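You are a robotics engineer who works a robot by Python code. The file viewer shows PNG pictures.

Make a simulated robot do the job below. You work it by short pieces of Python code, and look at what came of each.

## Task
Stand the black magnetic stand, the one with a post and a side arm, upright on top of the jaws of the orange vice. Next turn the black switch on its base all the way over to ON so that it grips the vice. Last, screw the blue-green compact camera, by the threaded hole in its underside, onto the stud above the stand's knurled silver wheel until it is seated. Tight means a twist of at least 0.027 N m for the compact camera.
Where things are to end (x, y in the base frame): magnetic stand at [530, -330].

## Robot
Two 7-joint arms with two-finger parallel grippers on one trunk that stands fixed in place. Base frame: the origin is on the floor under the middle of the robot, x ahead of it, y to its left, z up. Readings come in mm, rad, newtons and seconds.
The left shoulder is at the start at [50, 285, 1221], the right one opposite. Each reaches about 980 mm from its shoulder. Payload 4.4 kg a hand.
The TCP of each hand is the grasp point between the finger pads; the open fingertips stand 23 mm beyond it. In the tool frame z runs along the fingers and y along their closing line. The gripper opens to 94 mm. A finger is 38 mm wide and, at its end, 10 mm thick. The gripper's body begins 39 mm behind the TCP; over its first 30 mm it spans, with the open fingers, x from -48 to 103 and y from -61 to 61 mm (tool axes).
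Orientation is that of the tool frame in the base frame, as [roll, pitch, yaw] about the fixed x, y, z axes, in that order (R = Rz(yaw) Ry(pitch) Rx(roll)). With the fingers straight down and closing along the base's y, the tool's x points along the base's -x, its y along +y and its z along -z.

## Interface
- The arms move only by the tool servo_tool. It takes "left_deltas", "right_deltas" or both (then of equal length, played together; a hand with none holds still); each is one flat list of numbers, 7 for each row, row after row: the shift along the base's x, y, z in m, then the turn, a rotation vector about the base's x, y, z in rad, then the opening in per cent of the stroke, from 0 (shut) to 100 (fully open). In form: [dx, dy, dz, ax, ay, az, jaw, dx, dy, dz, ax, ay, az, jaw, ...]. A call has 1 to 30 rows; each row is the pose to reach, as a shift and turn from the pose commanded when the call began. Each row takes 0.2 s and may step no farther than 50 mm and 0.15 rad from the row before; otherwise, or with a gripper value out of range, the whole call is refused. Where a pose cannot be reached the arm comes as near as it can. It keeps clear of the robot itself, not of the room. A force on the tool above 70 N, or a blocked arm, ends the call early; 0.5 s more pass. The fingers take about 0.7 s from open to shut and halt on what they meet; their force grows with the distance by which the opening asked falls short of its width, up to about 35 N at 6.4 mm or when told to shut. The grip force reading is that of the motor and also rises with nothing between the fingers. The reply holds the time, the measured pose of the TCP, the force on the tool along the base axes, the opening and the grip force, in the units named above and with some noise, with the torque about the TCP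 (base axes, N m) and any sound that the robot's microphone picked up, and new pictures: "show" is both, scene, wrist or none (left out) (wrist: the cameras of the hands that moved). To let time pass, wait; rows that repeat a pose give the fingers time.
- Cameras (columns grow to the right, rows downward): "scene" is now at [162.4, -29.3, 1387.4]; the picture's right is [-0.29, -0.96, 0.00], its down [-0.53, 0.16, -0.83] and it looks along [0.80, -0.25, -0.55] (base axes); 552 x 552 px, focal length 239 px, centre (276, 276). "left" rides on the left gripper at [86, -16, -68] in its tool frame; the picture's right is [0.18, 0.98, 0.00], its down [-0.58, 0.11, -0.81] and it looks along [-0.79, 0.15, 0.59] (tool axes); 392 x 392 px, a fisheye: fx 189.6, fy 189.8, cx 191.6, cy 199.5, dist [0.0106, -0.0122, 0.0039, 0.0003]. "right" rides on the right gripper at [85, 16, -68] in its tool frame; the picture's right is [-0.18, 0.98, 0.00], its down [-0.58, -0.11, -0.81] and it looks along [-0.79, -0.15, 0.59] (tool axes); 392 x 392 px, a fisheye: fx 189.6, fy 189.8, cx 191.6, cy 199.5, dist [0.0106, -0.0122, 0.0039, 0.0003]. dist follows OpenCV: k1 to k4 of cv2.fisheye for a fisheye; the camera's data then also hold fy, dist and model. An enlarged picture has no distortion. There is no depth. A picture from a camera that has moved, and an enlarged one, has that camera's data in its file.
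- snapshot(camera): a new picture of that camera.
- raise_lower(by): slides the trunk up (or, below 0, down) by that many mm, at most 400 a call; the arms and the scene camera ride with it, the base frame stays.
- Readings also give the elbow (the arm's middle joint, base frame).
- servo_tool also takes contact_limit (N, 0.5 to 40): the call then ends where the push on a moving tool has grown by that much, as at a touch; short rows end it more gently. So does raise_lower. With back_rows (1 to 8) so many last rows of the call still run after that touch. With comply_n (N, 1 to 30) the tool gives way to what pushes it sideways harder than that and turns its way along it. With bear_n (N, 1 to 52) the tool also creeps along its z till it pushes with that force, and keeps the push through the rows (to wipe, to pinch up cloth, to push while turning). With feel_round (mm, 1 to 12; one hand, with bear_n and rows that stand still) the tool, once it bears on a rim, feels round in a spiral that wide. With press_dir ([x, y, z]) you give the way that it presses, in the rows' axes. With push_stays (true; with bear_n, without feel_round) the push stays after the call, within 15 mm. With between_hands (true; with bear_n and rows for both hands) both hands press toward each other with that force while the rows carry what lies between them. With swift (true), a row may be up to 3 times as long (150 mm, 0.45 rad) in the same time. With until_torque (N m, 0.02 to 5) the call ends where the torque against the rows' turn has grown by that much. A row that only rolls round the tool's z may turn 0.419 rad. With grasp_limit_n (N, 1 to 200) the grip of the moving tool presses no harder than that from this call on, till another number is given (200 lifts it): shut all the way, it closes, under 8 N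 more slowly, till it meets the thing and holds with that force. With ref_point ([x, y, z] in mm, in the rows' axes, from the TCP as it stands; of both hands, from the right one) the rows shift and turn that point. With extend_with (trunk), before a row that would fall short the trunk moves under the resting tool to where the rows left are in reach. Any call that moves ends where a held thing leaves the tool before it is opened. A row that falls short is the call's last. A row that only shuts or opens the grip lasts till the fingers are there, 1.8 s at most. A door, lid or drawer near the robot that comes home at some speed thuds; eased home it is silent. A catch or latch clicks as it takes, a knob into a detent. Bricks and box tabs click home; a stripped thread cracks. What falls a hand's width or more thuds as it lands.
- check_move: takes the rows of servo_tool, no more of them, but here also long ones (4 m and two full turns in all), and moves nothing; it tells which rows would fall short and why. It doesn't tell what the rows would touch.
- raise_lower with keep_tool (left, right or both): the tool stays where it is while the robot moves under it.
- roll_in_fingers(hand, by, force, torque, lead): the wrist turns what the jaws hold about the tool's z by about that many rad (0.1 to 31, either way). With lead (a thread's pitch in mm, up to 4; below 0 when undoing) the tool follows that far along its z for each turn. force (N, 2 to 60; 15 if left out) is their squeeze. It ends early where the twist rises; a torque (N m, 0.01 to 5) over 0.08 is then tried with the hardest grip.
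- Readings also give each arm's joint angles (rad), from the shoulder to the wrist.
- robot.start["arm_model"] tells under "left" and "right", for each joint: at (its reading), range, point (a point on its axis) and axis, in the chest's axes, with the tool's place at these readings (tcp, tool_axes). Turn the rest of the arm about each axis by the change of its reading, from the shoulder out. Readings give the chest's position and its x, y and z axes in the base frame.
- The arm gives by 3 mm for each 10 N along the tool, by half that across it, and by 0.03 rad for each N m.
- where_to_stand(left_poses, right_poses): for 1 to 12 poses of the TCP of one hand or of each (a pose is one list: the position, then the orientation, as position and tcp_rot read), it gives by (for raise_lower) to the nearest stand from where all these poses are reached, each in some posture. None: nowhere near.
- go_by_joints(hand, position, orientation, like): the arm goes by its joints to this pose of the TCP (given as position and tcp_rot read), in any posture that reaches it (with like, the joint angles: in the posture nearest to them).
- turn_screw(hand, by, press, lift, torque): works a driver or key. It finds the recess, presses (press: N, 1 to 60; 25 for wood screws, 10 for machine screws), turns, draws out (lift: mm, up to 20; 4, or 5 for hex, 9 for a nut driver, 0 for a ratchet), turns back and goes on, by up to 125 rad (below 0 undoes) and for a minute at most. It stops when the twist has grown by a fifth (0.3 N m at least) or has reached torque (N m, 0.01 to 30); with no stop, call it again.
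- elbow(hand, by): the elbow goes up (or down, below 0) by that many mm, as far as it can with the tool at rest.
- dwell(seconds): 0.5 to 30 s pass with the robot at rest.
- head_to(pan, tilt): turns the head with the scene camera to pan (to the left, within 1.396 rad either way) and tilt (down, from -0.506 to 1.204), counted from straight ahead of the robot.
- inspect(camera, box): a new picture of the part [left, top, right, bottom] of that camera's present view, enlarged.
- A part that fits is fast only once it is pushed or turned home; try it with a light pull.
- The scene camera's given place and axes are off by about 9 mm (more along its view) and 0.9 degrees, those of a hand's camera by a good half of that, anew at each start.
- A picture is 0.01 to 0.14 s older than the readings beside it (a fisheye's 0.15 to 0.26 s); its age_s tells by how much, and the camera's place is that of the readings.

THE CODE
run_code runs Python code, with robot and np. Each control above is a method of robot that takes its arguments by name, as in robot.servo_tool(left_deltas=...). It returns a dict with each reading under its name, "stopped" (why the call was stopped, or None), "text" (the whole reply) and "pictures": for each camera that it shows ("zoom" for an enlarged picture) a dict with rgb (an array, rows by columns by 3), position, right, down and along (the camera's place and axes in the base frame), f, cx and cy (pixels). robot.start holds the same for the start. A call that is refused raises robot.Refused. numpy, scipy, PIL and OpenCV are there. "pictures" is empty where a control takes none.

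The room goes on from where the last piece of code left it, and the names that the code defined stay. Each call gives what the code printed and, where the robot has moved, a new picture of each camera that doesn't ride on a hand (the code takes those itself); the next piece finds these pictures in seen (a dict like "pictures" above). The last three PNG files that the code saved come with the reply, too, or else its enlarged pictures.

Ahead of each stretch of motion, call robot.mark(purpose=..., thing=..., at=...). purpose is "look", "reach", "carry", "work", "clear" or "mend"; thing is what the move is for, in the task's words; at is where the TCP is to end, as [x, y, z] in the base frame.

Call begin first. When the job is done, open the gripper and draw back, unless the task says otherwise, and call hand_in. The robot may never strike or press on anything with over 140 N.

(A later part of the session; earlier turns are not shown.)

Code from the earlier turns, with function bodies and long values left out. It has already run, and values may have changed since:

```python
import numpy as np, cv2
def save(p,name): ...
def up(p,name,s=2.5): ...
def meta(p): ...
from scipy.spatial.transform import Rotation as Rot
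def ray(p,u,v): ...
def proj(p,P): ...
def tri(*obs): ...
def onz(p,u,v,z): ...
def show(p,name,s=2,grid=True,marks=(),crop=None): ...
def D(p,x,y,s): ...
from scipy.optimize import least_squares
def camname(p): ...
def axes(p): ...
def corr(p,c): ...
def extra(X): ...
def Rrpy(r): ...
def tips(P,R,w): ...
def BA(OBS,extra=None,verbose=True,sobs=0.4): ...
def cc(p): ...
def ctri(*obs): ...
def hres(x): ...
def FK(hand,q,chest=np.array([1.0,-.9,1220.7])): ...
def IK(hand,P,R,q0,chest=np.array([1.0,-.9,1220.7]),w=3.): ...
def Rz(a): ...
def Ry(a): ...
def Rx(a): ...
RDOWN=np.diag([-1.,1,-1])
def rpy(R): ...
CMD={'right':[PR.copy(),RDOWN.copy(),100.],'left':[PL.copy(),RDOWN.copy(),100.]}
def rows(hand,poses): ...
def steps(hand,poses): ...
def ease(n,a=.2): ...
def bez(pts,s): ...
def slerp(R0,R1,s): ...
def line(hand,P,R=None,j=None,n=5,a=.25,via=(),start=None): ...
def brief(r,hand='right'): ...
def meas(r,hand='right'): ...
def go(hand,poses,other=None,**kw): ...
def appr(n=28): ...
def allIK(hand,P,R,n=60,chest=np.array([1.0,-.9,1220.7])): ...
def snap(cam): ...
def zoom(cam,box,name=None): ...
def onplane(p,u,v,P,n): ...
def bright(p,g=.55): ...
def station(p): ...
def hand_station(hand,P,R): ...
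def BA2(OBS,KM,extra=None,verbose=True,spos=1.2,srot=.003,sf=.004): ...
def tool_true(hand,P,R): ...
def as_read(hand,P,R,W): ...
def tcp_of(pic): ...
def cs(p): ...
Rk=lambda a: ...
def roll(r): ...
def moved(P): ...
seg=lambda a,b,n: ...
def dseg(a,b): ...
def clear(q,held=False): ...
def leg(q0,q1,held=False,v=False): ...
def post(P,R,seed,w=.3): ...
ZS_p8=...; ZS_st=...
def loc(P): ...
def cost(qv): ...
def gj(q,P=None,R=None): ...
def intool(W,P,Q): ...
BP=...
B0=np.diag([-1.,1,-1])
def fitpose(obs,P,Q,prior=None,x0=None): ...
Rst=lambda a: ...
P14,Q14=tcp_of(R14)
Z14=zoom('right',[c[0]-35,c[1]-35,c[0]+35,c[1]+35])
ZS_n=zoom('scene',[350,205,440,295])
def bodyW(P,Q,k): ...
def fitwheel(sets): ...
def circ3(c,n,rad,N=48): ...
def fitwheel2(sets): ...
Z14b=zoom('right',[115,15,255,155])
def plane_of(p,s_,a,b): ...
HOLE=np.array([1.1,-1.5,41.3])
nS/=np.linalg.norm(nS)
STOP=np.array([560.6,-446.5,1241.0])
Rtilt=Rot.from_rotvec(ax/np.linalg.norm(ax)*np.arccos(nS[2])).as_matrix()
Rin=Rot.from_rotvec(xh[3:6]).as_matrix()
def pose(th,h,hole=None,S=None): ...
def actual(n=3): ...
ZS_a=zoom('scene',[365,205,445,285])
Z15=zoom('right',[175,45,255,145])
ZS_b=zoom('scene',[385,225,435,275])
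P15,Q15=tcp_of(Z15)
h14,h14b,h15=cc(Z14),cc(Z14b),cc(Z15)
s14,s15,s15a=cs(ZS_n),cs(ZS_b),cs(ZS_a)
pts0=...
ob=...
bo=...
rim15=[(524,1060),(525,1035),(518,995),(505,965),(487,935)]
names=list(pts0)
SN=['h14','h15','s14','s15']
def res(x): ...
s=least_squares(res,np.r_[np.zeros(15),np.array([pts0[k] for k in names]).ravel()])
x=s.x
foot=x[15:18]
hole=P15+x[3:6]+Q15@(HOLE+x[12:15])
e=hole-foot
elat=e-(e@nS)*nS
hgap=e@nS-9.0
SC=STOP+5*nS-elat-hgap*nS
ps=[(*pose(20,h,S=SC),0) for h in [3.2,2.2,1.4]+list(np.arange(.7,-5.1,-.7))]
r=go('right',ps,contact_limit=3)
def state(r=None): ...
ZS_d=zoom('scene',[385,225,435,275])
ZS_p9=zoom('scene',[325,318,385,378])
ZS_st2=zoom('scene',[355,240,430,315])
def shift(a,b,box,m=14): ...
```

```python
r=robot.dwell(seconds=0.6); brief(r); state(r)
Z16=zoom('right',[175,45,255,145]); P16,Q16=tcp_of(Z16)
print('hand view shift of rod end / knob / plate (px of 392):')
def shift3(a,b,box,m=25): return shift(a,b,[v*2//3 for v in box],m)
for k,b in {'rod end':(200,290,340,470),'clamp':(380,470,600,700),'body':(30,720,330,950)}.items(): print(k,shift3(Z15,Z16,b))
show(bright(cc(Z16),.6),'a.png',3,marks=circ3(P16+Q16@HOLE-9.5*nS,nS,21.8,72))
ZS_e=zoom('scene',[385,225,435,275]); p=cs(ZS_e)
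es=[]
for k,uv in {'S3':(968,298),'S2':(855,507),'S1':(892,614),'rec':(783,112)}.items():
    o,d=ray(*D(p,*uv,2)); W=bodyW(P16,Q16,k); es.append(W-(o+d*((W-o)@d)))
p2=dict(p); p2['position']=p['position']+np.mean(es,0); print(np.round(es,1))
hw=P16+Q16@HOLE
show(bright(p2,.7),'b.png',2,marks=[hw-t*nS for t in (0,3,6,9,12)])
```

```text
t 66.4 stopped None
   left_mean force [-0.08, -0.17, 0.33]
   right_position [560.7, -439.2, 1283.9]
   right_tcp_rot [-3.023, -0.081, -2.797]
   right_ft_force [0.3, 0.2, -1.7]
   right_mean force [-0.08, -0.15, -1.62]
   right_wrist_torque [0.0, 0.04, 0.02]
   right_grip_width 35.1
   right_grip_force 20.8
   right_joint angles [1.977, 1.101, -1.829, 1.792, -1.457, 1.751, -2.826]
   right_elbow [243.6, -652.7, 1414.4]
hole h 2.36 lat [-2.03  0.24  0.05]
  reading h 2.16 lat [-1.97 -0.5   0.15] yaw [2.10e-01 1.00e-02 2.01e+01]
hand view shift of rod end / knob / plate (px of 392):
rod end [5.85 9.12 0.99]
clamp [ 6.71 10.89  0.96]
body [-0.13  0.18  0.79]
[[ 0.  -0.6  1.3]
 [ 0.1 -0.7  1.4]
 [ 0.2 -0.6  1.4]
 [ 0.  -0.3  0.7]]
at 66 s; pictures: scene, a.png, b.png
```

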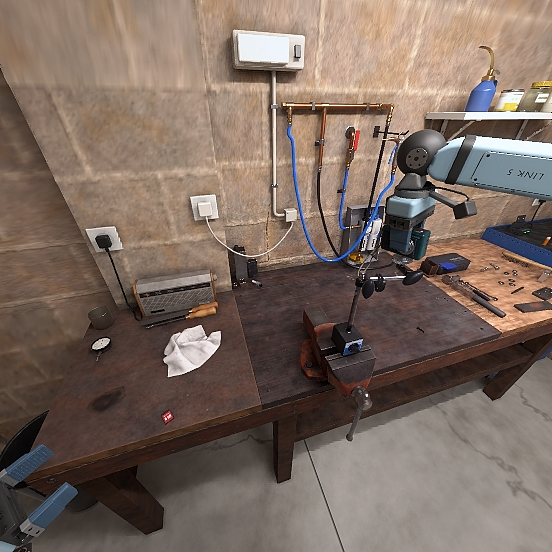

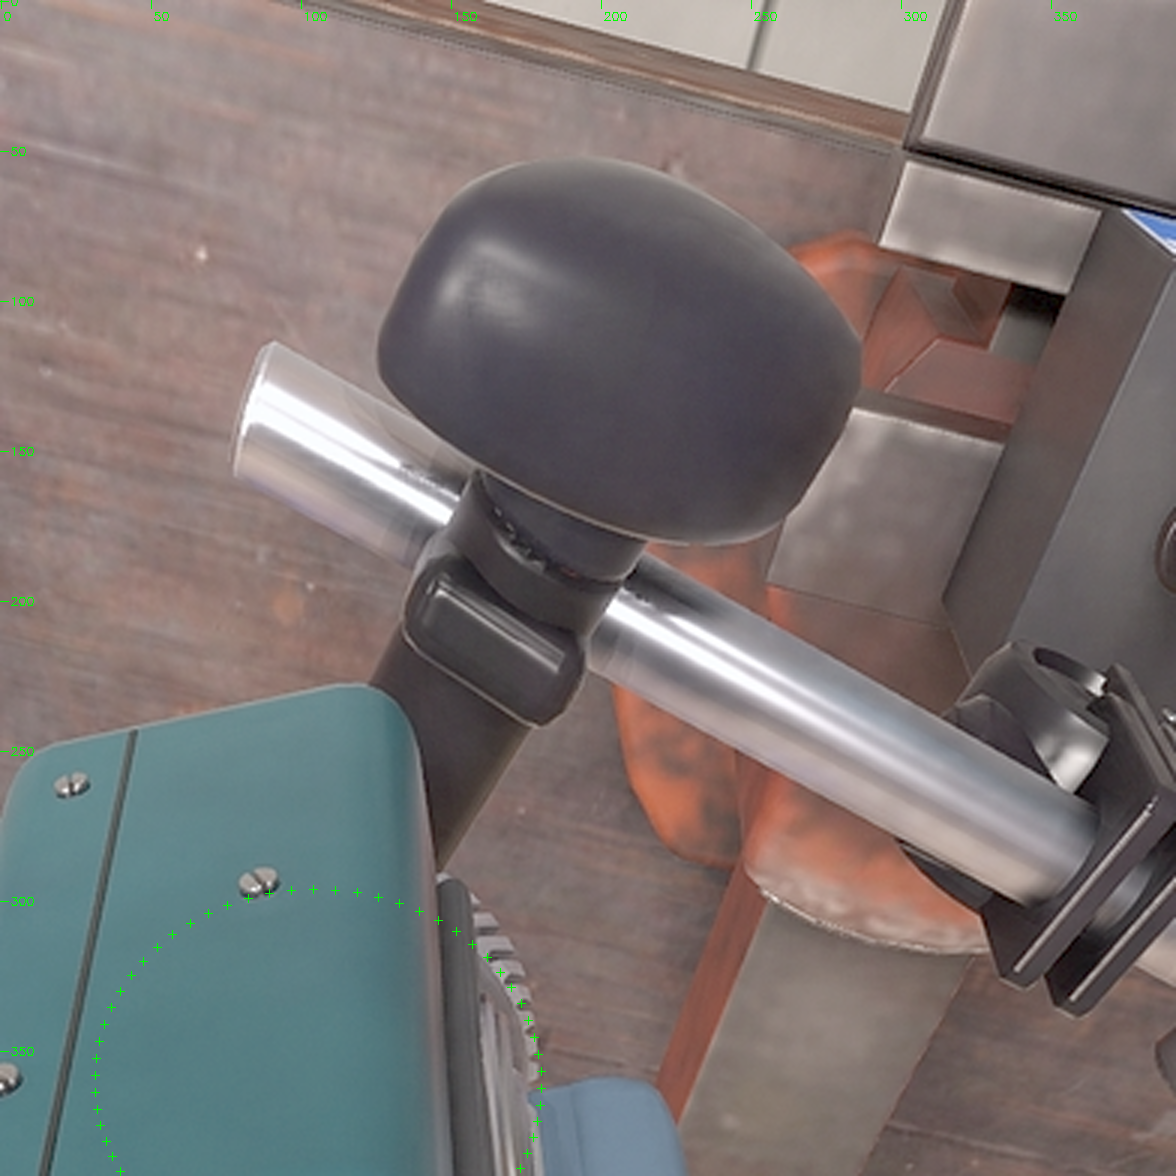

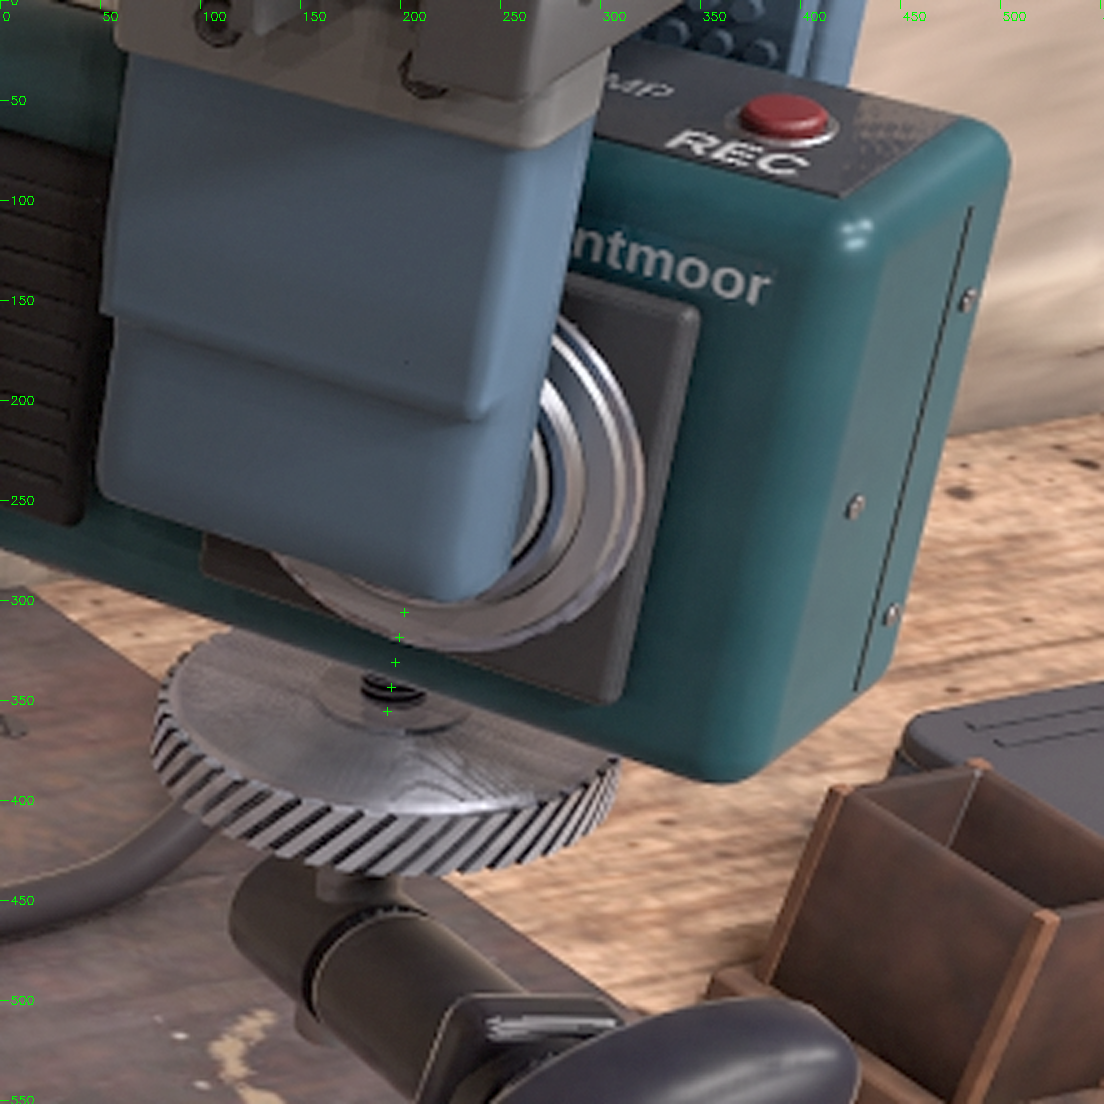

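```python
robot.mark(purpose='work',thing='blue-green compact camera',at=[561,-440,1275])
TH=20.
CMD['right'][1]=pose(TH,0)[1]
def screw_rows(angles,hole,lead=1.27,jaw=0):
    P0,R0,_=CMD['right']; C=P0+R0@hole; out=[]
    for a in angles:
        R=Rot.from_rotvec(-np.radians(a)*nS).as_matrix()@R0
        out.append((C-nS*lead*a/360-R@hole,R,jaw))
    return out
def yaw_of(Q): 
    M=Rtilt.T@Q@Rin@RDOWN.T; return np.degrees(np.arctan2(M[1,0],M[0,0]))
def state(r=None,hole=None):
    hole=HOLE if hole is None else hole
    Pa,Qa=actual(1); e=Pa+Qa@hole-STOP; s='pic h %.2f lat %s'%(e@nS,(e-(e@nS)*nS).round(2)[:2])
    if r is not None:
        P,Q=meas(r); e=P+Q@hole-STOP; s+=' | read h %.2f lat %s yaw %.1f tilt %s twist %.3f'%(e@nS,(e-(e@nS)*nS).round(2)[:2],yaw_of(Q),np.degrees(np.cross(nS,-(Q@Rin)[:,2])).round(2)[:2],np.array(r['right_wrist_torque'])@nS)
    print(s)
ang=[0,0]+list(165*ease(24,.15))
ps=screw_rows(ang,HOLE); print(steps('right',ps))
r=go('right',ps,bear_n=3,until_torque=0.1); state(r)
ZS_f=zoom('scene',[355,205,455,305]); show(bright(ZS_f,.7),'a.png',2)
R17=snap('right'); show(R17,'b.png',2.5)
```

```text
(np.float64(0.2), 0.141)
t 72.0 stopped None
   right_position [561.8, -442.2, 1280.4]
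   right_tcp_rot [3.046, 0.121, 0.597]
   right_ft_force [2.2, -1.9, 1.1]
   right_wrist_torque [0.23, 0.06, 0.01]
   right_grip_width 35.0
   right_grip_force 20.0
   right_joint angles [1.915, 1.105, -1.756, 1.784, -1.484, 1.787, 0.058]
   right_elbow [246.4, -651.9, 1403.8]
   right joints allow a turn about the tool's z of [2.967, -2.967]
pic h -1.68 lat [ 1.06 -1.59] | read h -1.68 lat [-0.57  0.34] yaw -145.4 tilt [0.36 0.14] twist 0.028
at 72 s; pictures: scene, a.png, b.png
```

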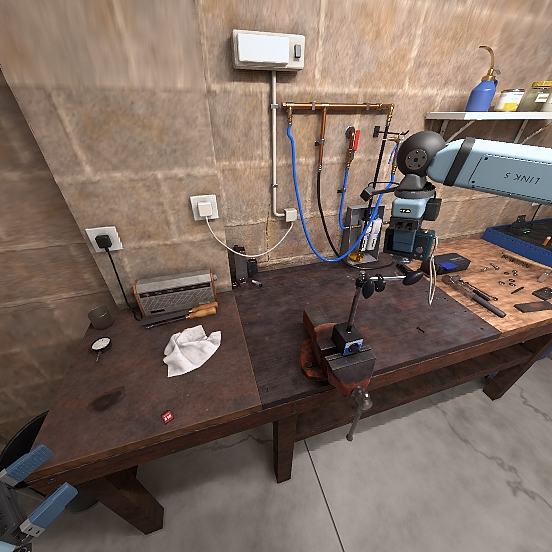

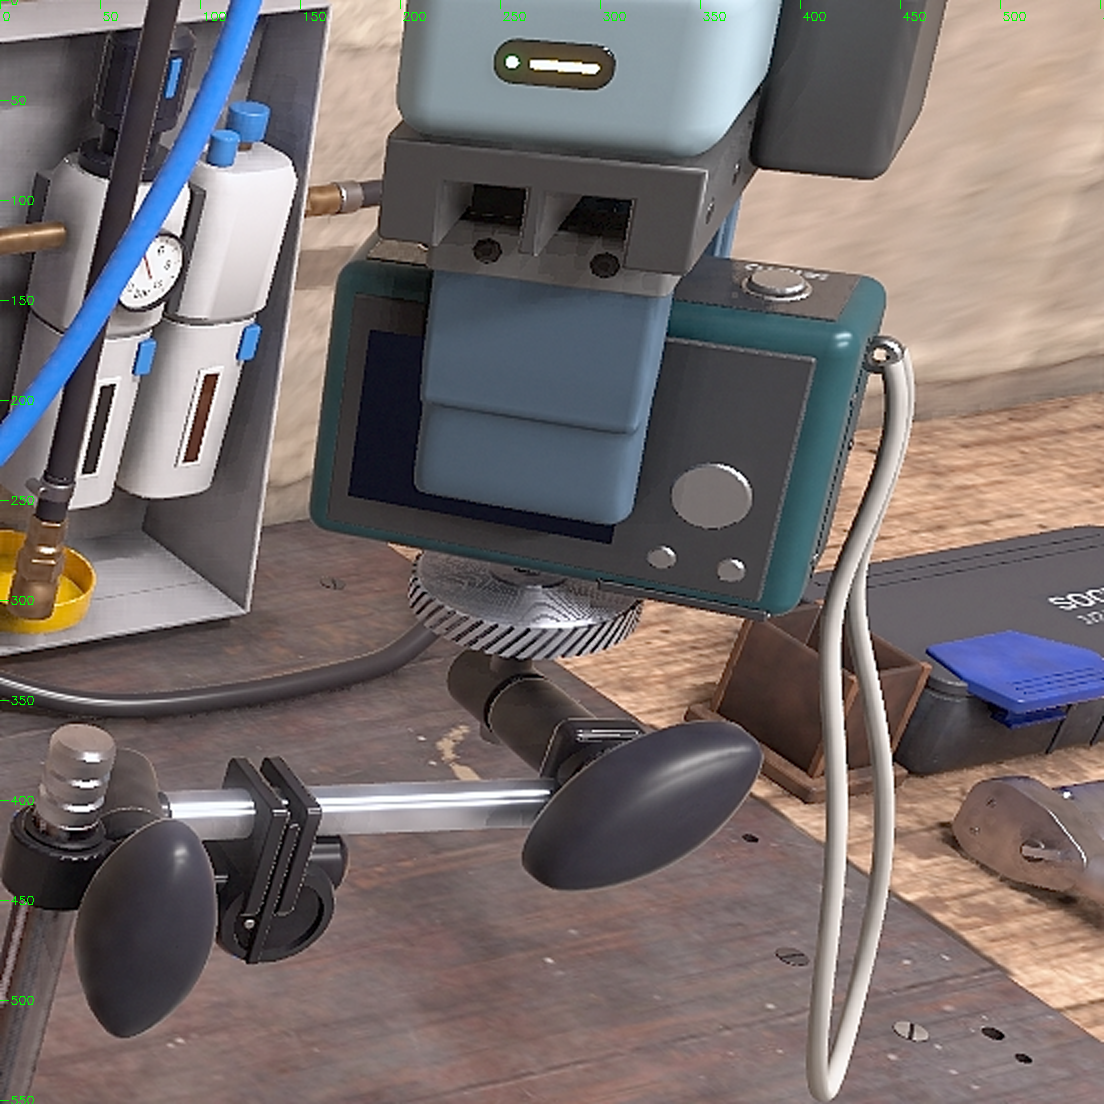

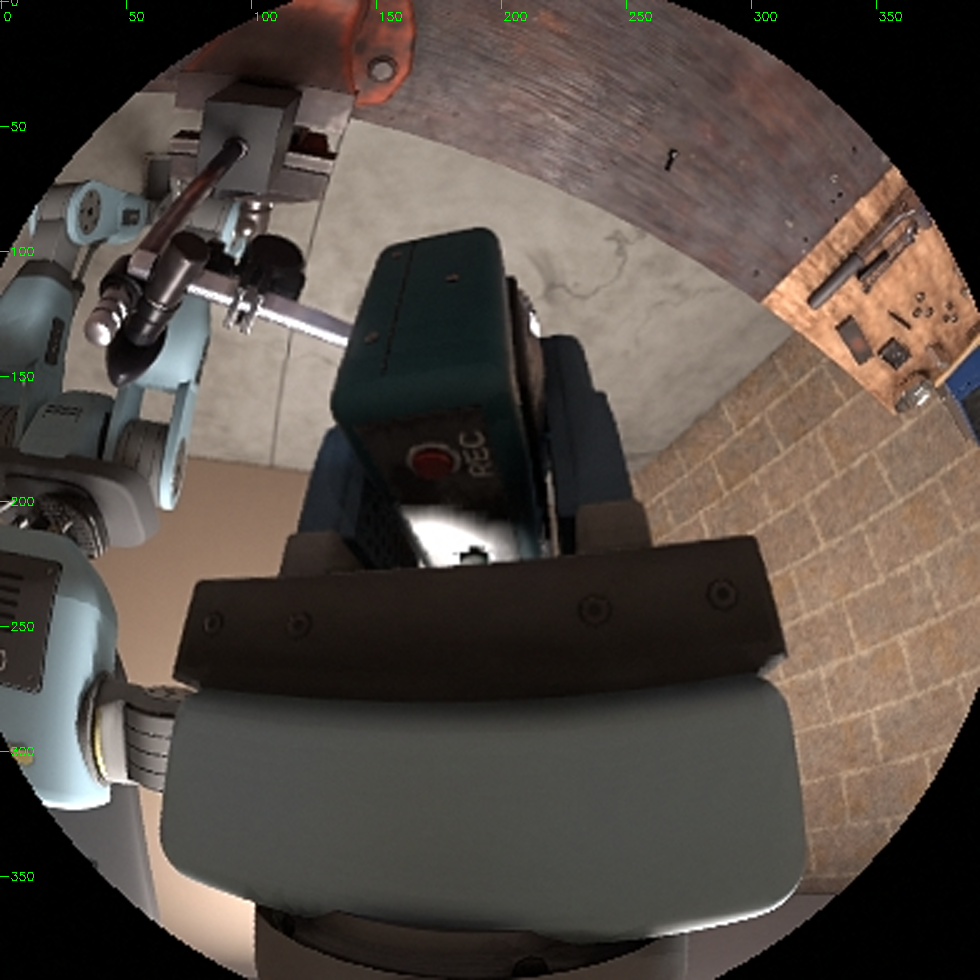

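```python
CMD['right'][1]=ps[-1][1]
def mon(tag=''):
    z=zoom('scene',[355,240,430,315]); out={}
    for k,b in {'post':(50,450,160,600),'knob1':(90,600,290,880),'fine':(290,500,450,780),'knob2':(690,450,1010,680),'stem':(590,370,760,520)}.items(): out[k]=shift(ZS_st,z,b,30)
    print(tag,{k:(v[:2]-out['knob1'][:2]).round(1).tolist()+[v[2]] for k,v in out.items()}); return z
mon()
def screw_rows(angles,hole,lead=1.27,jaw=0,dp=(0,0,0),dr=(0,0,0),nb=5):
    P0,R0,_=CMD['right']; C=P0+R0@hole; out=[]
    for i,a in enumerate(angles):
        w=min(1,(i+1)/nb)
        R=Rot.from_rotvec(-np.radians(a)*nS).as_matrix()@Rot.from_rotvec(np.radians(dr)*w).as_matrix()@R0
        out.append((C+np.array(dp)*w-nS*lead*a/360-R@hole,R,jaw))
    return out
ang=list(160*ease(23,.15))
ps=screw_rows(ang,HOLE,dp=(.2,-.2,0)); print(steps('right',ps))
r=go('right',ps,until_torque=0.1); state(r)
ZS_f=zoom('scene',[345,205,455,315]); show(bright(ZS_f,.7),'a.png',2)
R17=snap('right'); show(R17,'b.png',2.5); mon();
```

```text
{'post': [0.1, -0.5, np.float64(0.9)], 'knob1': [0.0, 0.0, np.float64(0.98)], 'fine': [1.5, 0.7, np.float64(0.96)], 'knob2': [2.0, 1.6, np.float64(0.9)], 'stem': [2.4, 1.6, np.float64(0.93)]}
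(np.float64(0.2), 0.142)
t 76.9 stopped None
   right_position [560.3, -439.6, 1279.7]
   right_tcp_rot [-3.097, -0.135, -2.188]
   right_ft_force [-1.0, 0.1, 1.3]
   right_wrist_torque [0.02, 0.2, 0.01]
   right_grip_width 35.0
   right_grip_force 20.6
   right_joint angles [1.944, 1.107, -1.799, 1.792, -1.466, 1.758, 2.848]
   right_elbow [242.2, -652.8, 1410.0]
   right joints allow a turn about the tool's z of [0.175, -5.76]
pic h -1.14 lat [-1.37 -0.77] | read h -2.07 lat [-1.33 -0.14] yaw 54.9 tilt [0.27 0.17] twist 0.040
 {'post': [0.3, -0.2, np.float64(0.92)], 'knob1': [0.0, 0.0, np.float64(0.87)], 'fine': [0.7, 1.0, np.float64(0.69)], 'knob2': [1.5, 1.9, np.float64(0.92)], 'stem': [1.8, 1.4, np.float64(0.96)]}
at 77 s; pictures: scene, a.png, b.png
```

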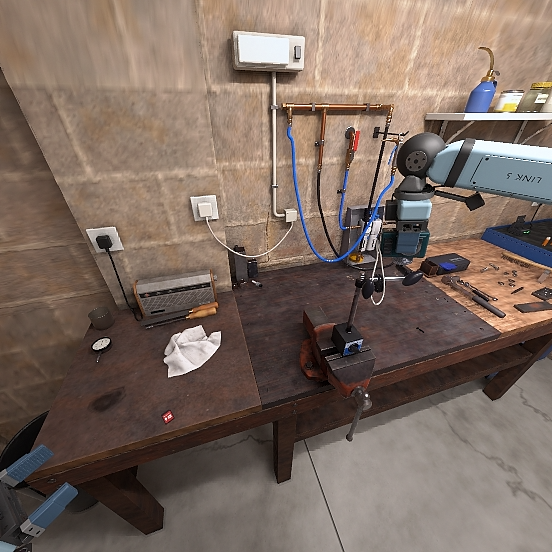

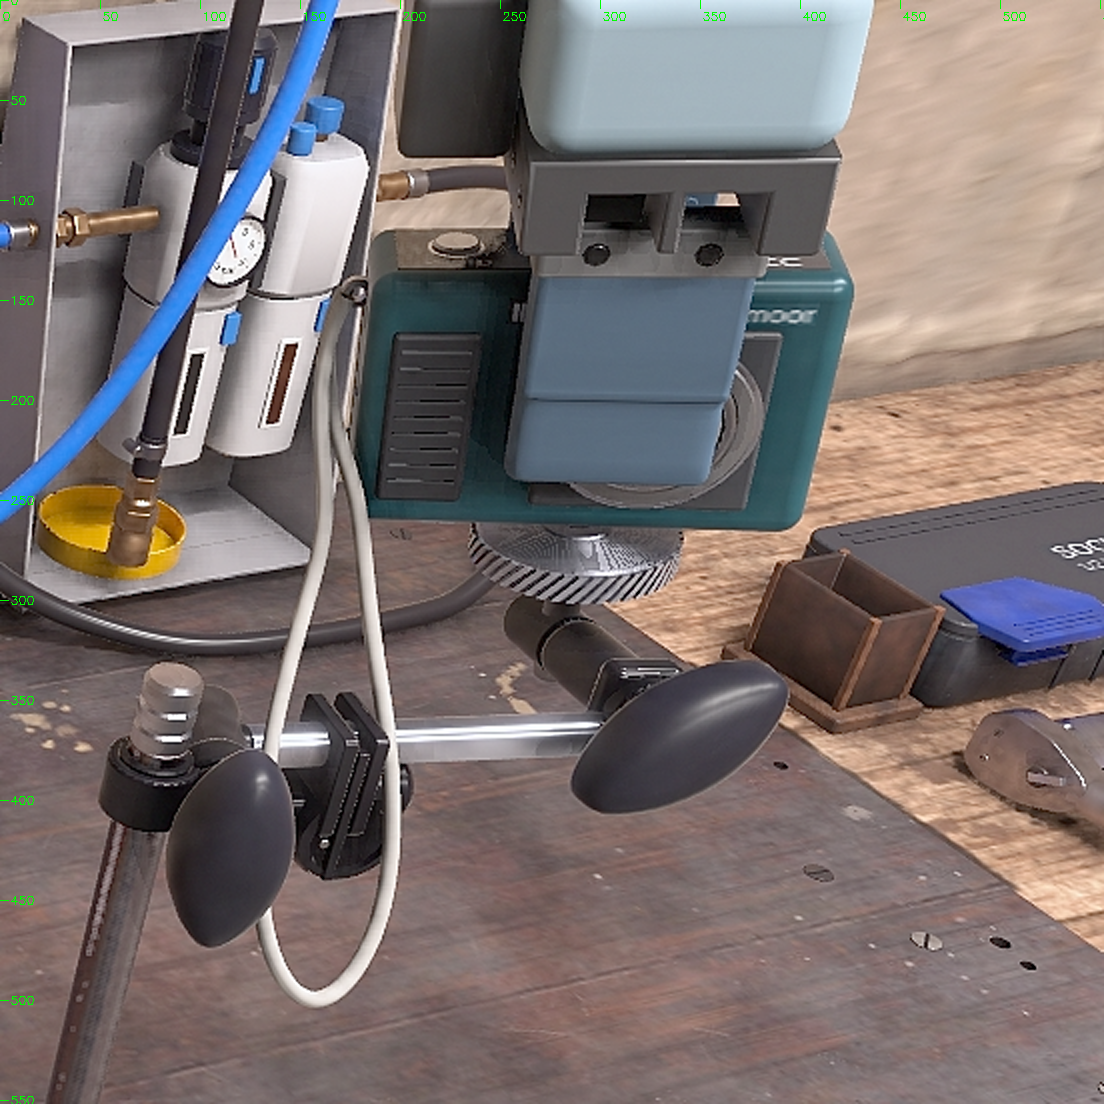

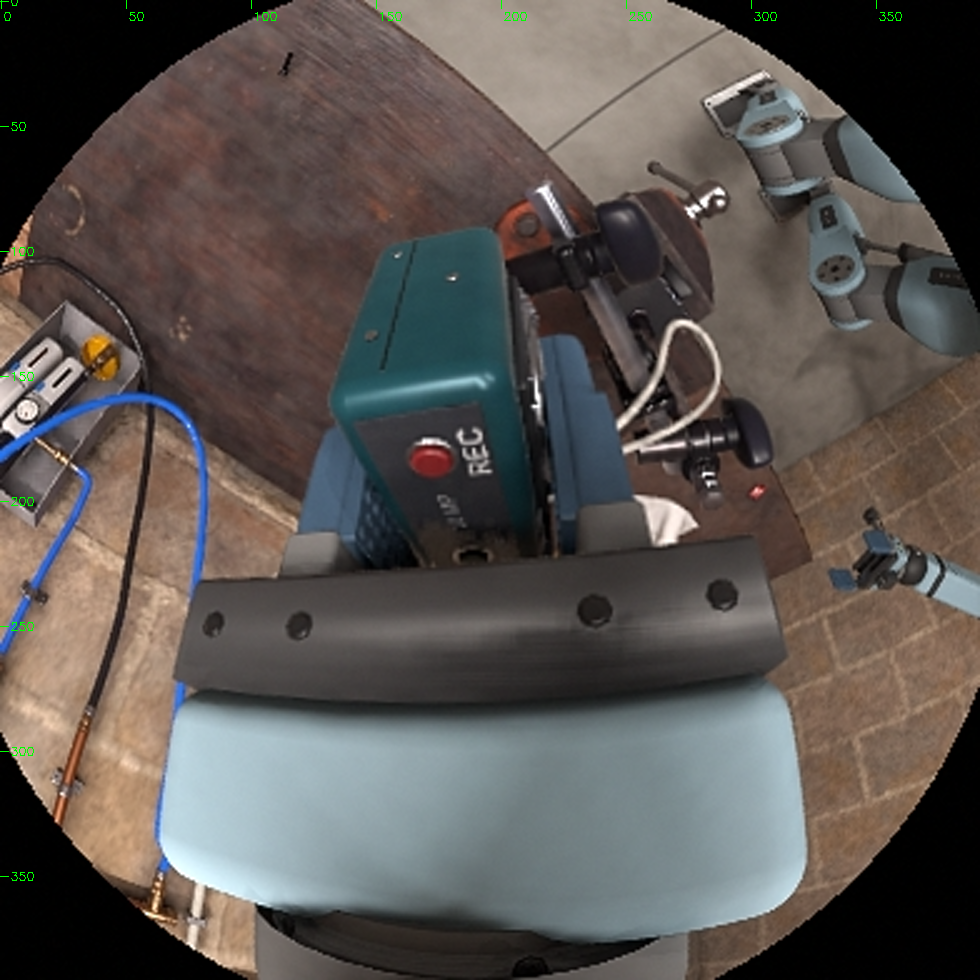

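```python
P0,R0,_=CMD['right']
ps=[(P0+nS*d,R0,0) for d in (1.2,2.3,2.3,2.3)]
r=go('right',ps); state(r)
```

```text
t 77.8 stopped None
   left_mean force [-0.02, 0.17, -0.22]
   right_position [560.3, -439.6, 1279.7]
   right_tcp_rot [-3.099, -0.135, -2.185]
   right_ft_force [-2.8, 1.1, -4.6]
   right_mean force [-3.13, 1.31, -4.68]
   right_wrist_torque [0.06, 0.1, -0.02]
   right_grip_width 35.0
   right_grip_force 20.4
   right_joint angles [1.946, 1.107, -1.798, 1.794, -1.464, 1.759, 2.847]
   right_elbow [242.2, -652.8, 1410.0]
   right joints allow a turn about the tool's z of [0.175, -5.76]
pic h -1.07 lat [-1.36 -0.81] | read h -2.07 lat [-1.38 -0.1 ] yaw 55.1 tilt [0.33 0.24] twist -0.003
at 78 s; pictures: scene
```

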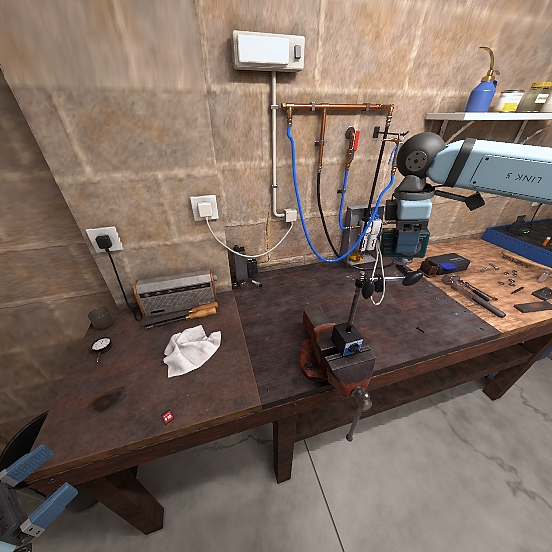

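```python
def rows(hand,poses):
    P0,R0,_=CMD[hand]; out=[]; prev=np.zeros(3)
    for P,R,j in poses:
        v=Rot.from_matrix(R@R0.T).as_rotvec(); m=np.linalg.norm(v)
        if m>1e-6:
            alt=v*(1-2*np.pi/m)
            if np.linalg.norm(alt-prev)<np.linalg.norm(v-prev): v=alt
        prev=v; out+=list((np.array(P)-P0)/1000)+list(v)+[float(j)]
    return [float(x) for x in out]
Pn0=P0+.5*nS+[-.25,.05,0]; Rn0=R0
CH_=Pn0+Rn0@HOLE            # the hole, in the commanded frame
THe=yaw_of(Rn0); print(THe)
nS=np.array([np.tan(np.radians(2.55)),np.tan(np.radians(8.1)),1.]); nS/=np.linalg.norm(nS)
ax=np.cross([0,0,1],nS); Rtilt=Rot.from_rotvec(ax/np.linalg.norm(ax)*np.arccos(nS[2])).as_matrix()
THe=np.degrees(np.arctan2(*(Rtilt.T@Rn0@Rin@RDOWN.T)[[1,0],0])); Rin=np.eye(3)
SG=-1; DEPTH=49.; TURNED=325.
def tp(th,C,sg,up=0.):
    R=Rtilt@Rz(th)@RDOWN; return C+up*nS-R@np.array([0,1.5*sg,DEPTH]),R
def regrip(first=False,force=5):
    global SG
    P,R,_=CMD['right']; ps=[]
    if first: ps+=[(Pn0,Rn0,0)]; P,R=Pn0,Rn0
    ps+=[(P,R,82)]
    base=tp(THe,CH_,SG)[0]; Rr=lambda a: Rtilt@Rz(THe+a)@RDOWN
    ps+=[(base+u*nS,Rr(a),82) for u,a in [(10,2),(31,9),(43,17)]]
    ps+=[(base+43*nS,Rr(a),82) for a in np.linspace(17,163,8)[1:]]
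    ps+=[(base+u*nS,Rr(a),j) for u,a,j in [(31,171,78),(12,178,64),(0,180,52)]]
    ps+=[(base,Rr(180),0)]*2
    r=go('right',ps,grasp_limit_n=force); SG=-SG
    return r
r=regrip(first=True); state(r,np.array([0,1.5*SG,DEPTH]))
ZS_f=zoom('scene',[345,205,455,315]); show(bright(ZS_f,.7),'a.png',2)
R17=snap('right'); show(R17,'b.png',2.5); mon();
```

```text
55.00000000000004
t 85.0 stopped None
   left_mean force [-0.08, 0.09, -0.04]
   right_position [560.0, -439.4, 1286.9]
   right_tcp_rot [3.096, 0.137, 0.955]
   right_ft_force [-1.1, -0.2, 0.1]
   right_mean force [-1.77, 0.23, -0.12]
   right_wrist_torque [0.03, -0.04, 0.01]
   right_grip_width 35.2
   right_grip_force 4.2
   right_joint angles [1.866, 1.11, -1.679, 1.791, -1.492, 1.813, -0.29]
   right_elbow [248.9, -651.4, 1395.7]
   right joints allow a turn about the tool's z of [3.316, -2.618]
pic h -2.14 lat [-0.41  0.23] | read h -2.63 lat [-1.29 -0.13] yaw -125.1 tilt [ 0.18 -0.14] twist 0.006
 {'post': [0.2, -0.4, np.float64(0.91)], 'knob1': [0.0, 0.0, np.float64(0.87)], 'fine': [0.9, 1.0, np.float64(0.69)], 'knob2': [2.0, 1.6, np.float64(0.91)], 'stem': [2.2, 1.4, np.float64(0.97)]}
at 85 s; pictures: scene, a.png, b.png
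```

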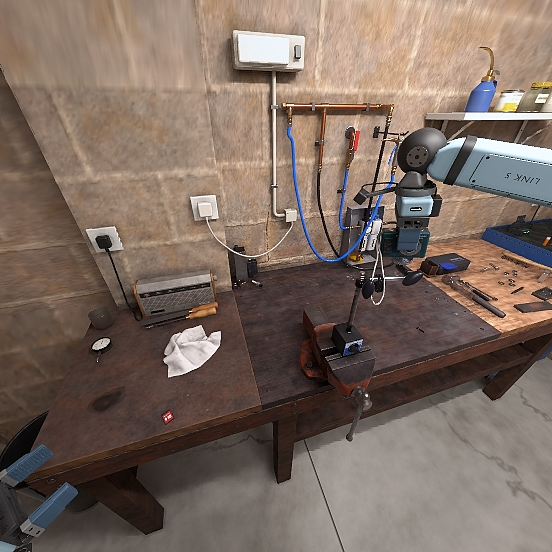

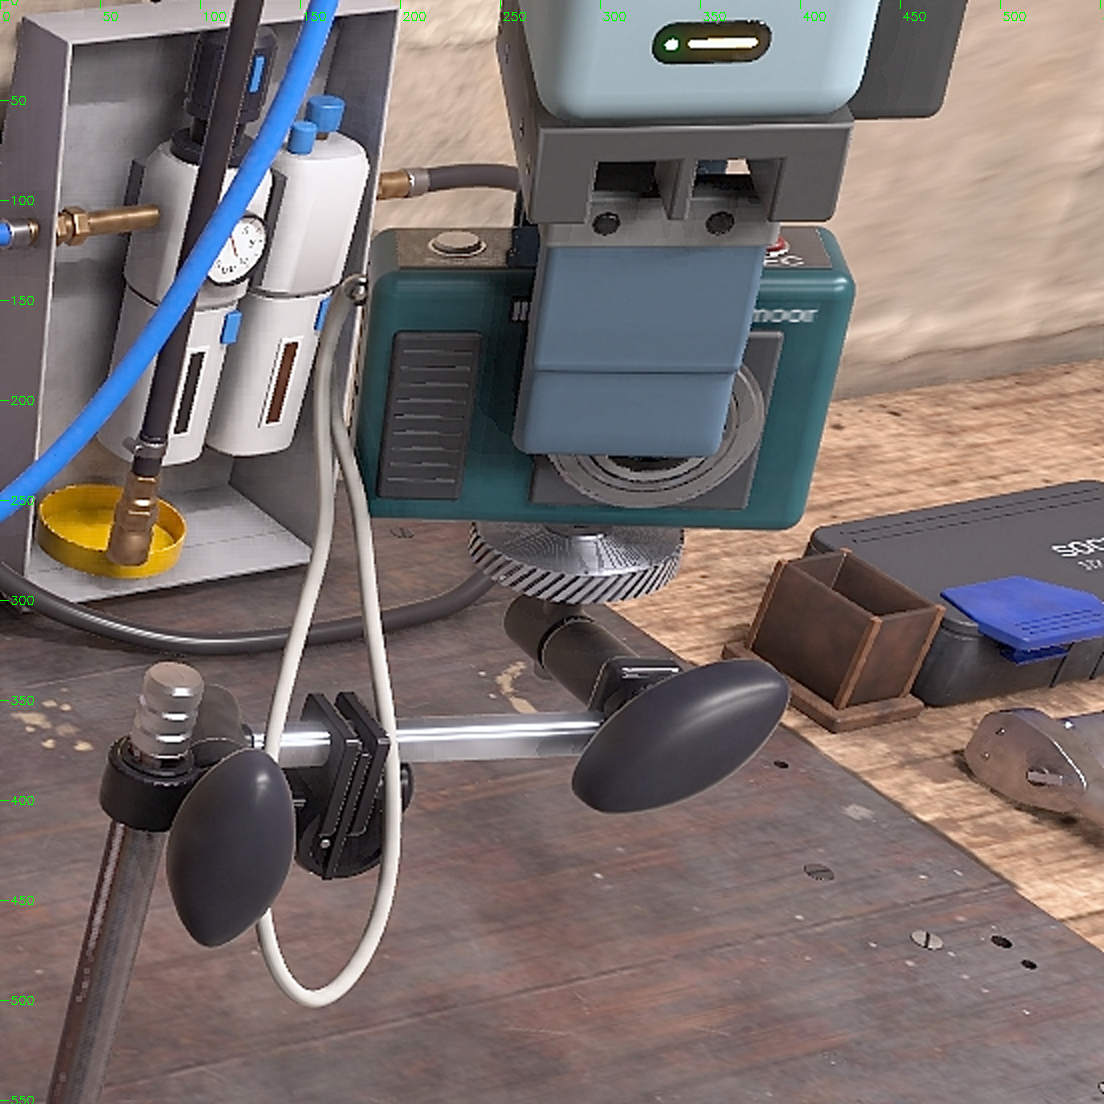

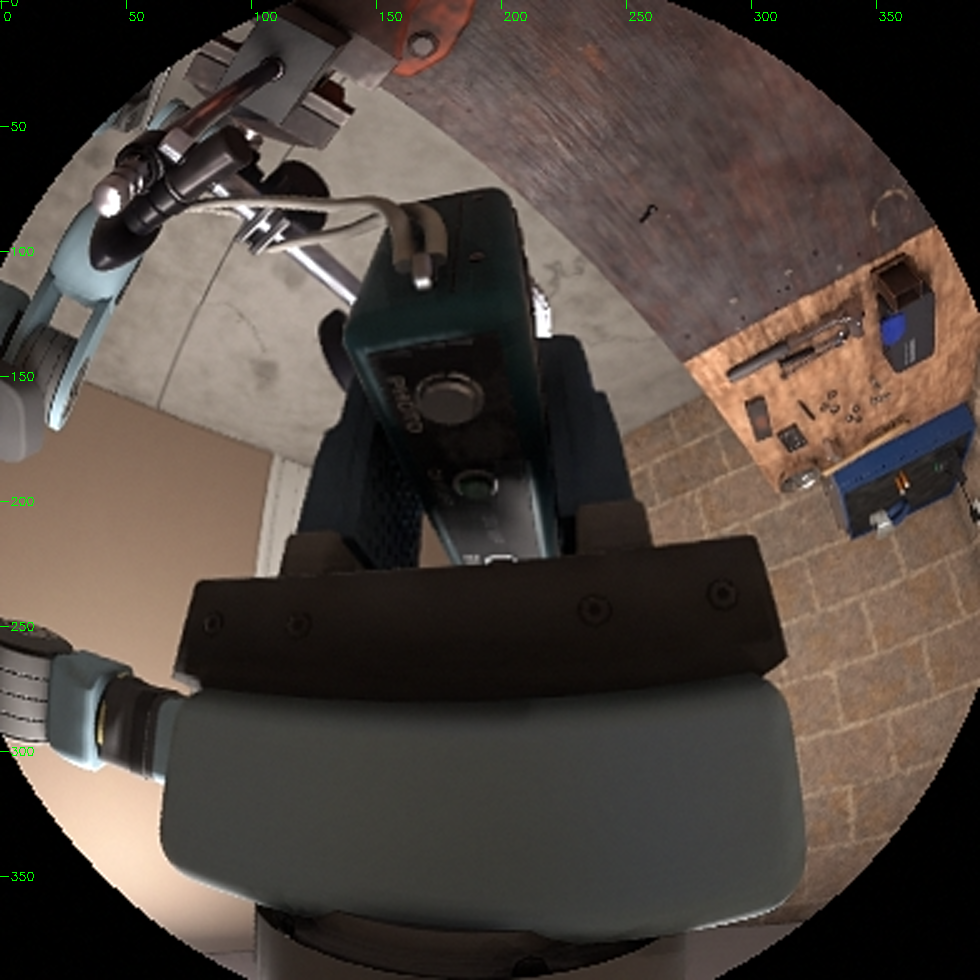

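```python
def stroke(total=180,n=24,tq=0.06,a=.12):
    global CH_,TURNED,TH0
    TH0=THe+180
    ang=total*ease(n,a); ps=[(*tp(TH0-x,CH_-nS*1.27*x/360,SG),0) for x in ang]
    r=go('right',ps,until_torque=tq)
    d=total if not r['stopped'] else (TH0-yaw_of(meas(r)[1]))%360
    CH_=CH_-nS*1.27*d/360; TURNED+=d; print('turned',round(d,1),'total',round(TURNED,1))
    state(r,np.array([0,1.5*SG,DEPTH])); return r
def look():
    z=zoom('scene',[345,205,455,315]); show(bright(z,.7),'a.png',2)
    show(snap('right'),'b.png',2.5); mon(); return z
r=stroke(); ZA=look()
```

```text
t 90.1 stopped None
   right_position [563.3, -441.6, 1287.5]
   right_tcp_rot [-3.097, -0.138, -2.19]
   right_ft_force [3.1, -1.3, 0.0]
   right_wrist_torque [0.0, 0.0, -0.04]
   right_grip_width 35.4
   right_grip_force 3.6
   right_joint angles [1.93, 1.101, -1.763, 1.778, -1.47, 1.784, 2.843]
   right_elbow [245.1, -651.5, 1406.8]
   right joints allow a turn about the tool's z of [0.175, -5.76]
turned 180 total 505.0
pic h -1.65 lat [-0.89 -1.22] | read h -2.20 lat [-0.56 -0.68] yaw 54.7 tilt [ 0.17 -0.03] twist -0.040
 {'post': [0.3, -0.7, np.float64(0.94)], 'knob1': [0.0, 0.0, np.float64(0.98)], 'fine': [1.5, 0.8, np.float64(0.95)], 'knob2': [2.2, 1.9, np.float64(0.91)], 'stem': [2.4, 1.9, np.float64(0.93)]}
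at 93 s; pictures: scene, a.png, b.png
```

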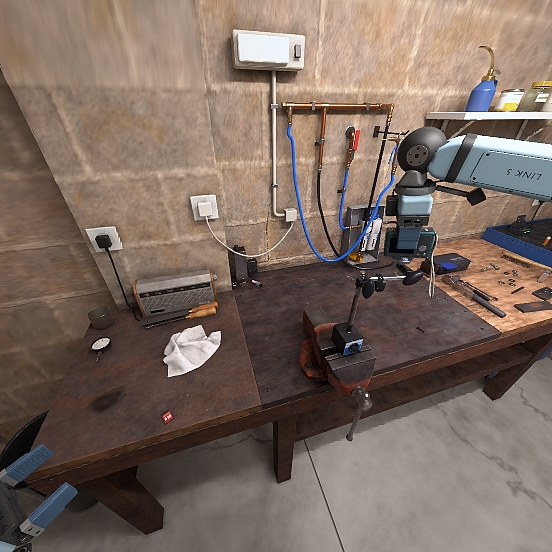

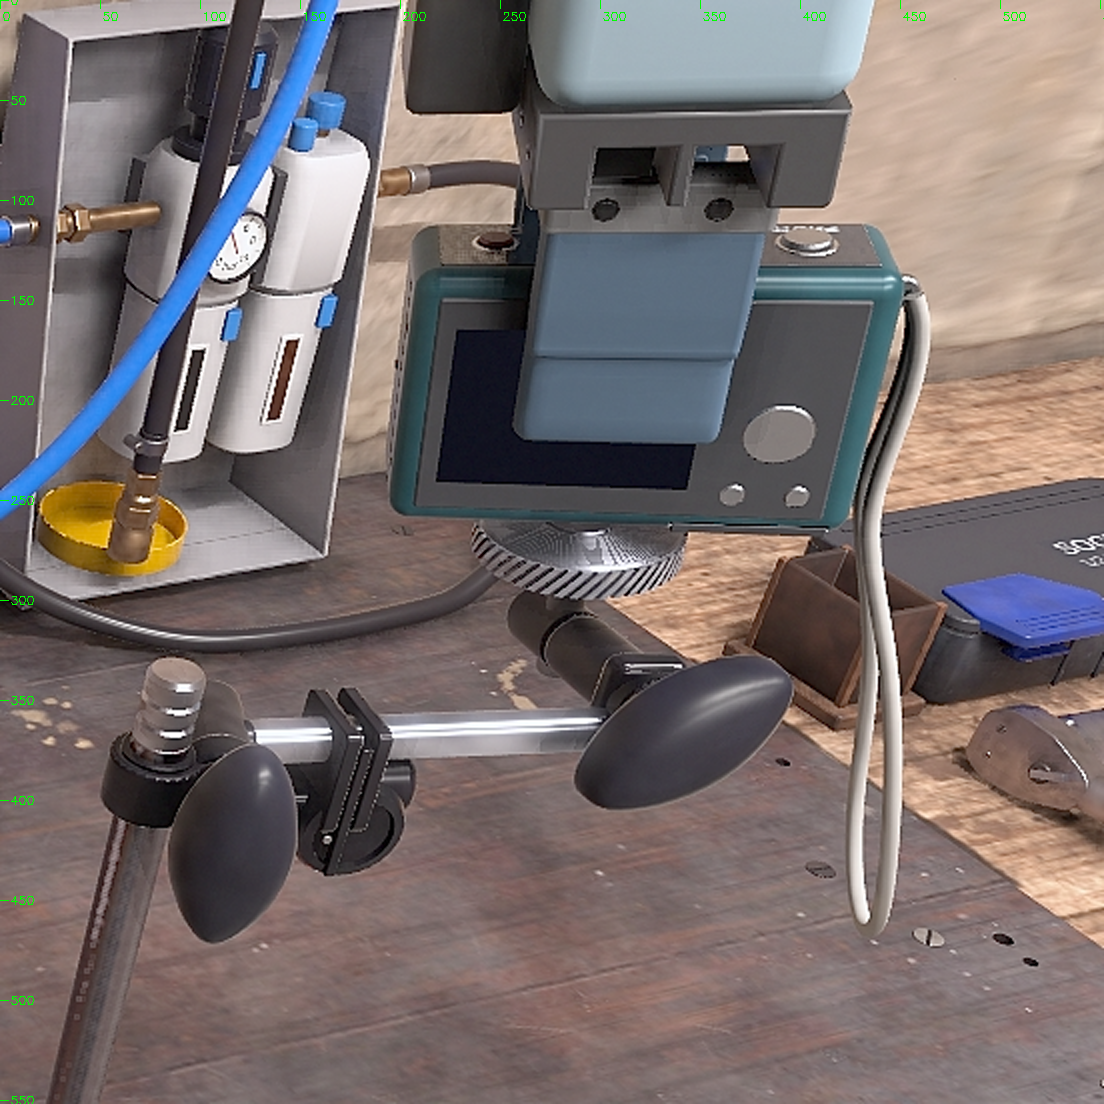

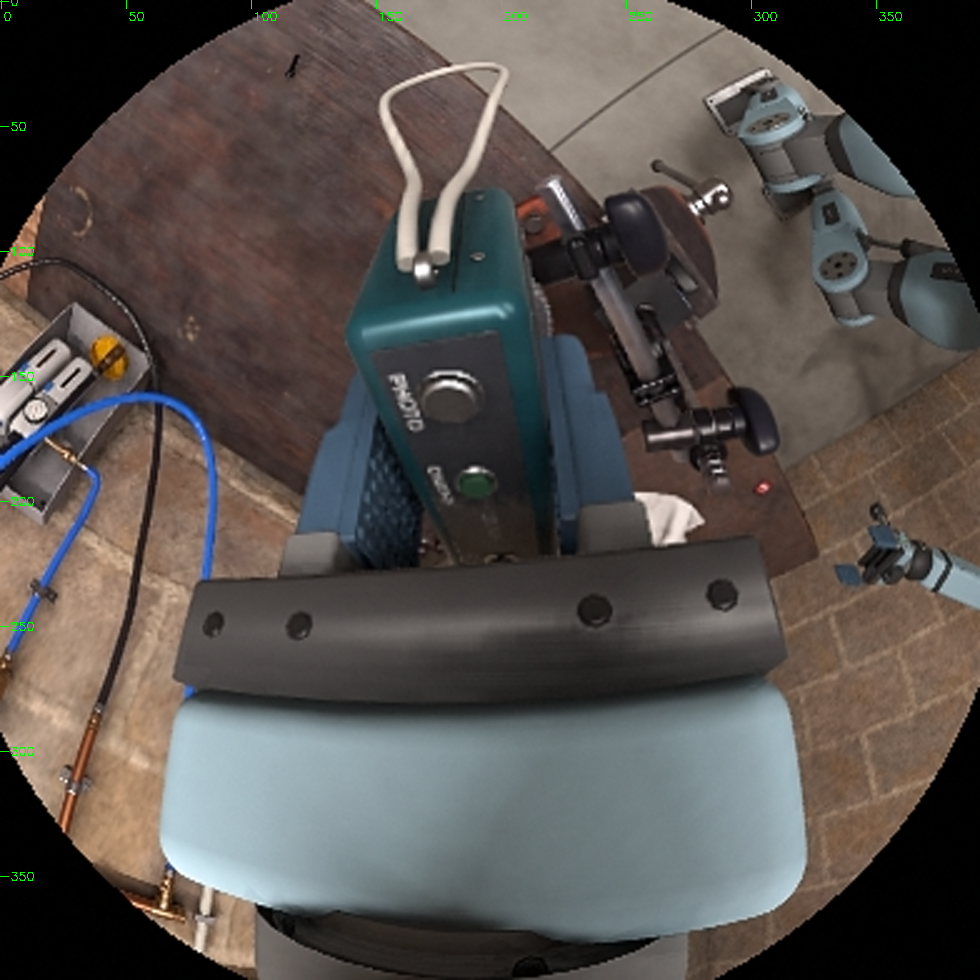

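```python
OFFY=1.9; CH_=CH_+[.1,-.08,0]
def tp(th,C,sg,up=0.):
    R=Rtilt@Rz(th)@RDOWN; return C+up*nS-R@np.array([0,OFFY*sg,DEPTH]),R
ZG=zoom('scene',[380,222,440,282]); show(bright(ZG,.7),'a.png',2)
```

```text
at 93 s; pictures: a.png
```

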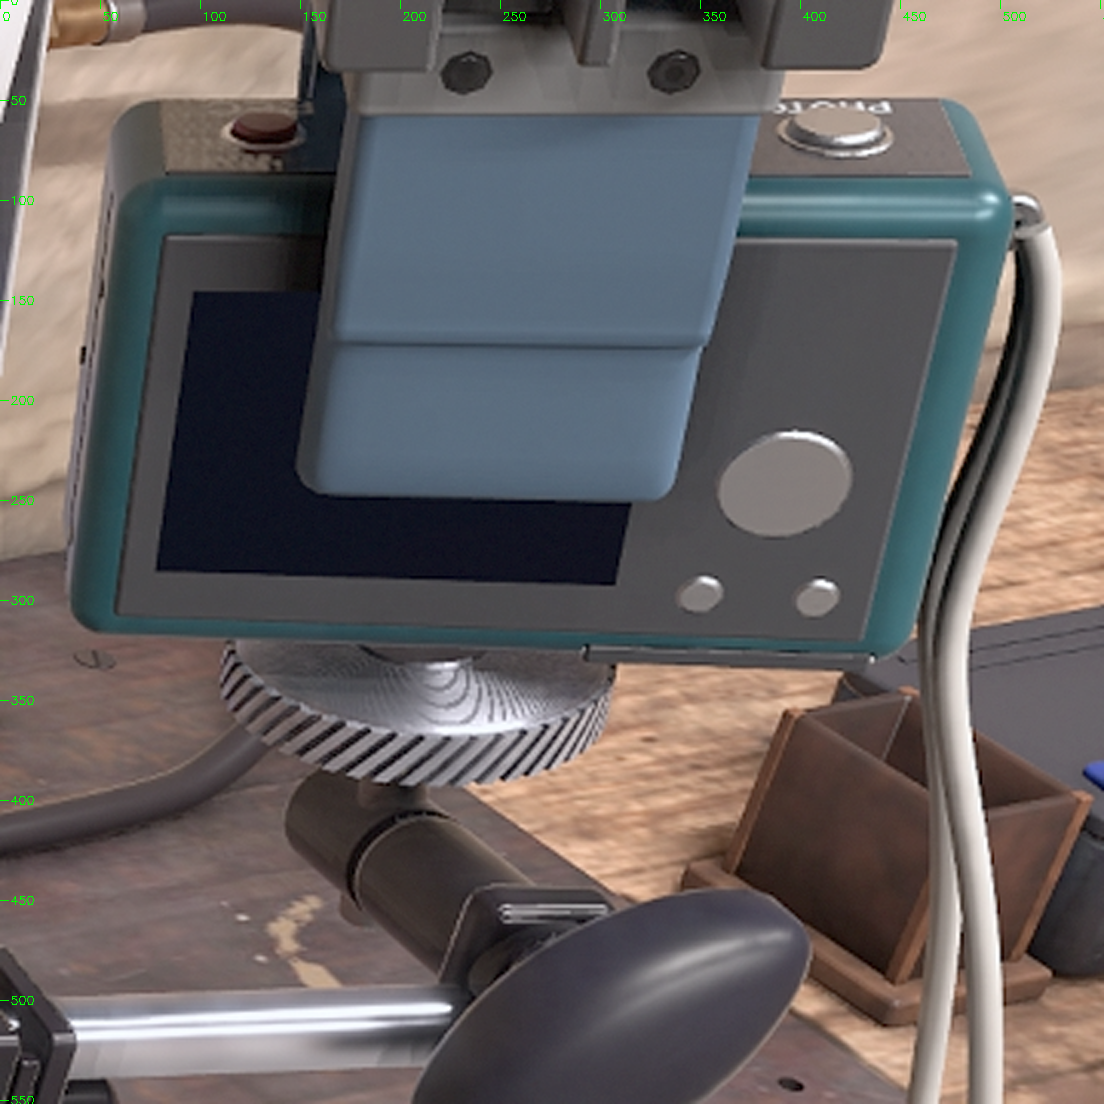

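```python
HB=np.array([-3.6,.3,-61.])
def gap(z,feats,rim,camyaw):
    p=cs(z)
    def res(x):
        c=np.array([559.2,-447.6,1231.])+x[:3]; R=Rtilt@Rz(camyaw+x[4])@RDOWN@B0; r=[]
        for uv in rim: r.append((np.linalg.norm(onplane(*D(p,*uv,2),c,nS)-c)-21.8)/.3)
        for k,uv in feats.items():
            o,d=ray(*D(p,*uv,2)); r+=list(np.cross(c+x[3]*nS+R@(BP[k]-HB-[x[5],0,0])-o,d)/.3)
        return np.r_[r,x[:3]/2,x[4]/2,x[5]/1.]
    s=least_squares(res,[0,0,0,5,0,0]); print('hole above wheel rim plane',s.x[3].round(2),s.x.round(2),round(s.cost,1)); return s.x
gap(ZG,{'scr TL':(193,292),'scr BL':(156,571),'scr BR':(615,585),'dial':(785,484),'tp RL':(162,172),'tp RR':(972,176),'door':(585,652)},[(222,650),(245,688),(300,716),(360,729),(430,735),(500,730),(560,714),(600,692),(615,668)],55+180)
gap(ZS_e,{'S3':(968,298),'S2':(855,507),'S1':(892,614),'rec':(783,112)},[(157,705),(180,755),(250,790),(330,808),(400,815),(480,813),(560,800),(610,775),(175,662)],20);
```

```text
hole above wheel rim plane 7.85 [-1.52  1.98  0.03  7.85 -2.23 -1.93] 21.0
hole above wheel rim plane 11.92 [-1.72  1.17 -0.02 11.92 -0.92  0.23] 18.9
at 93 s; pictures: none, as the robot has not moved
```

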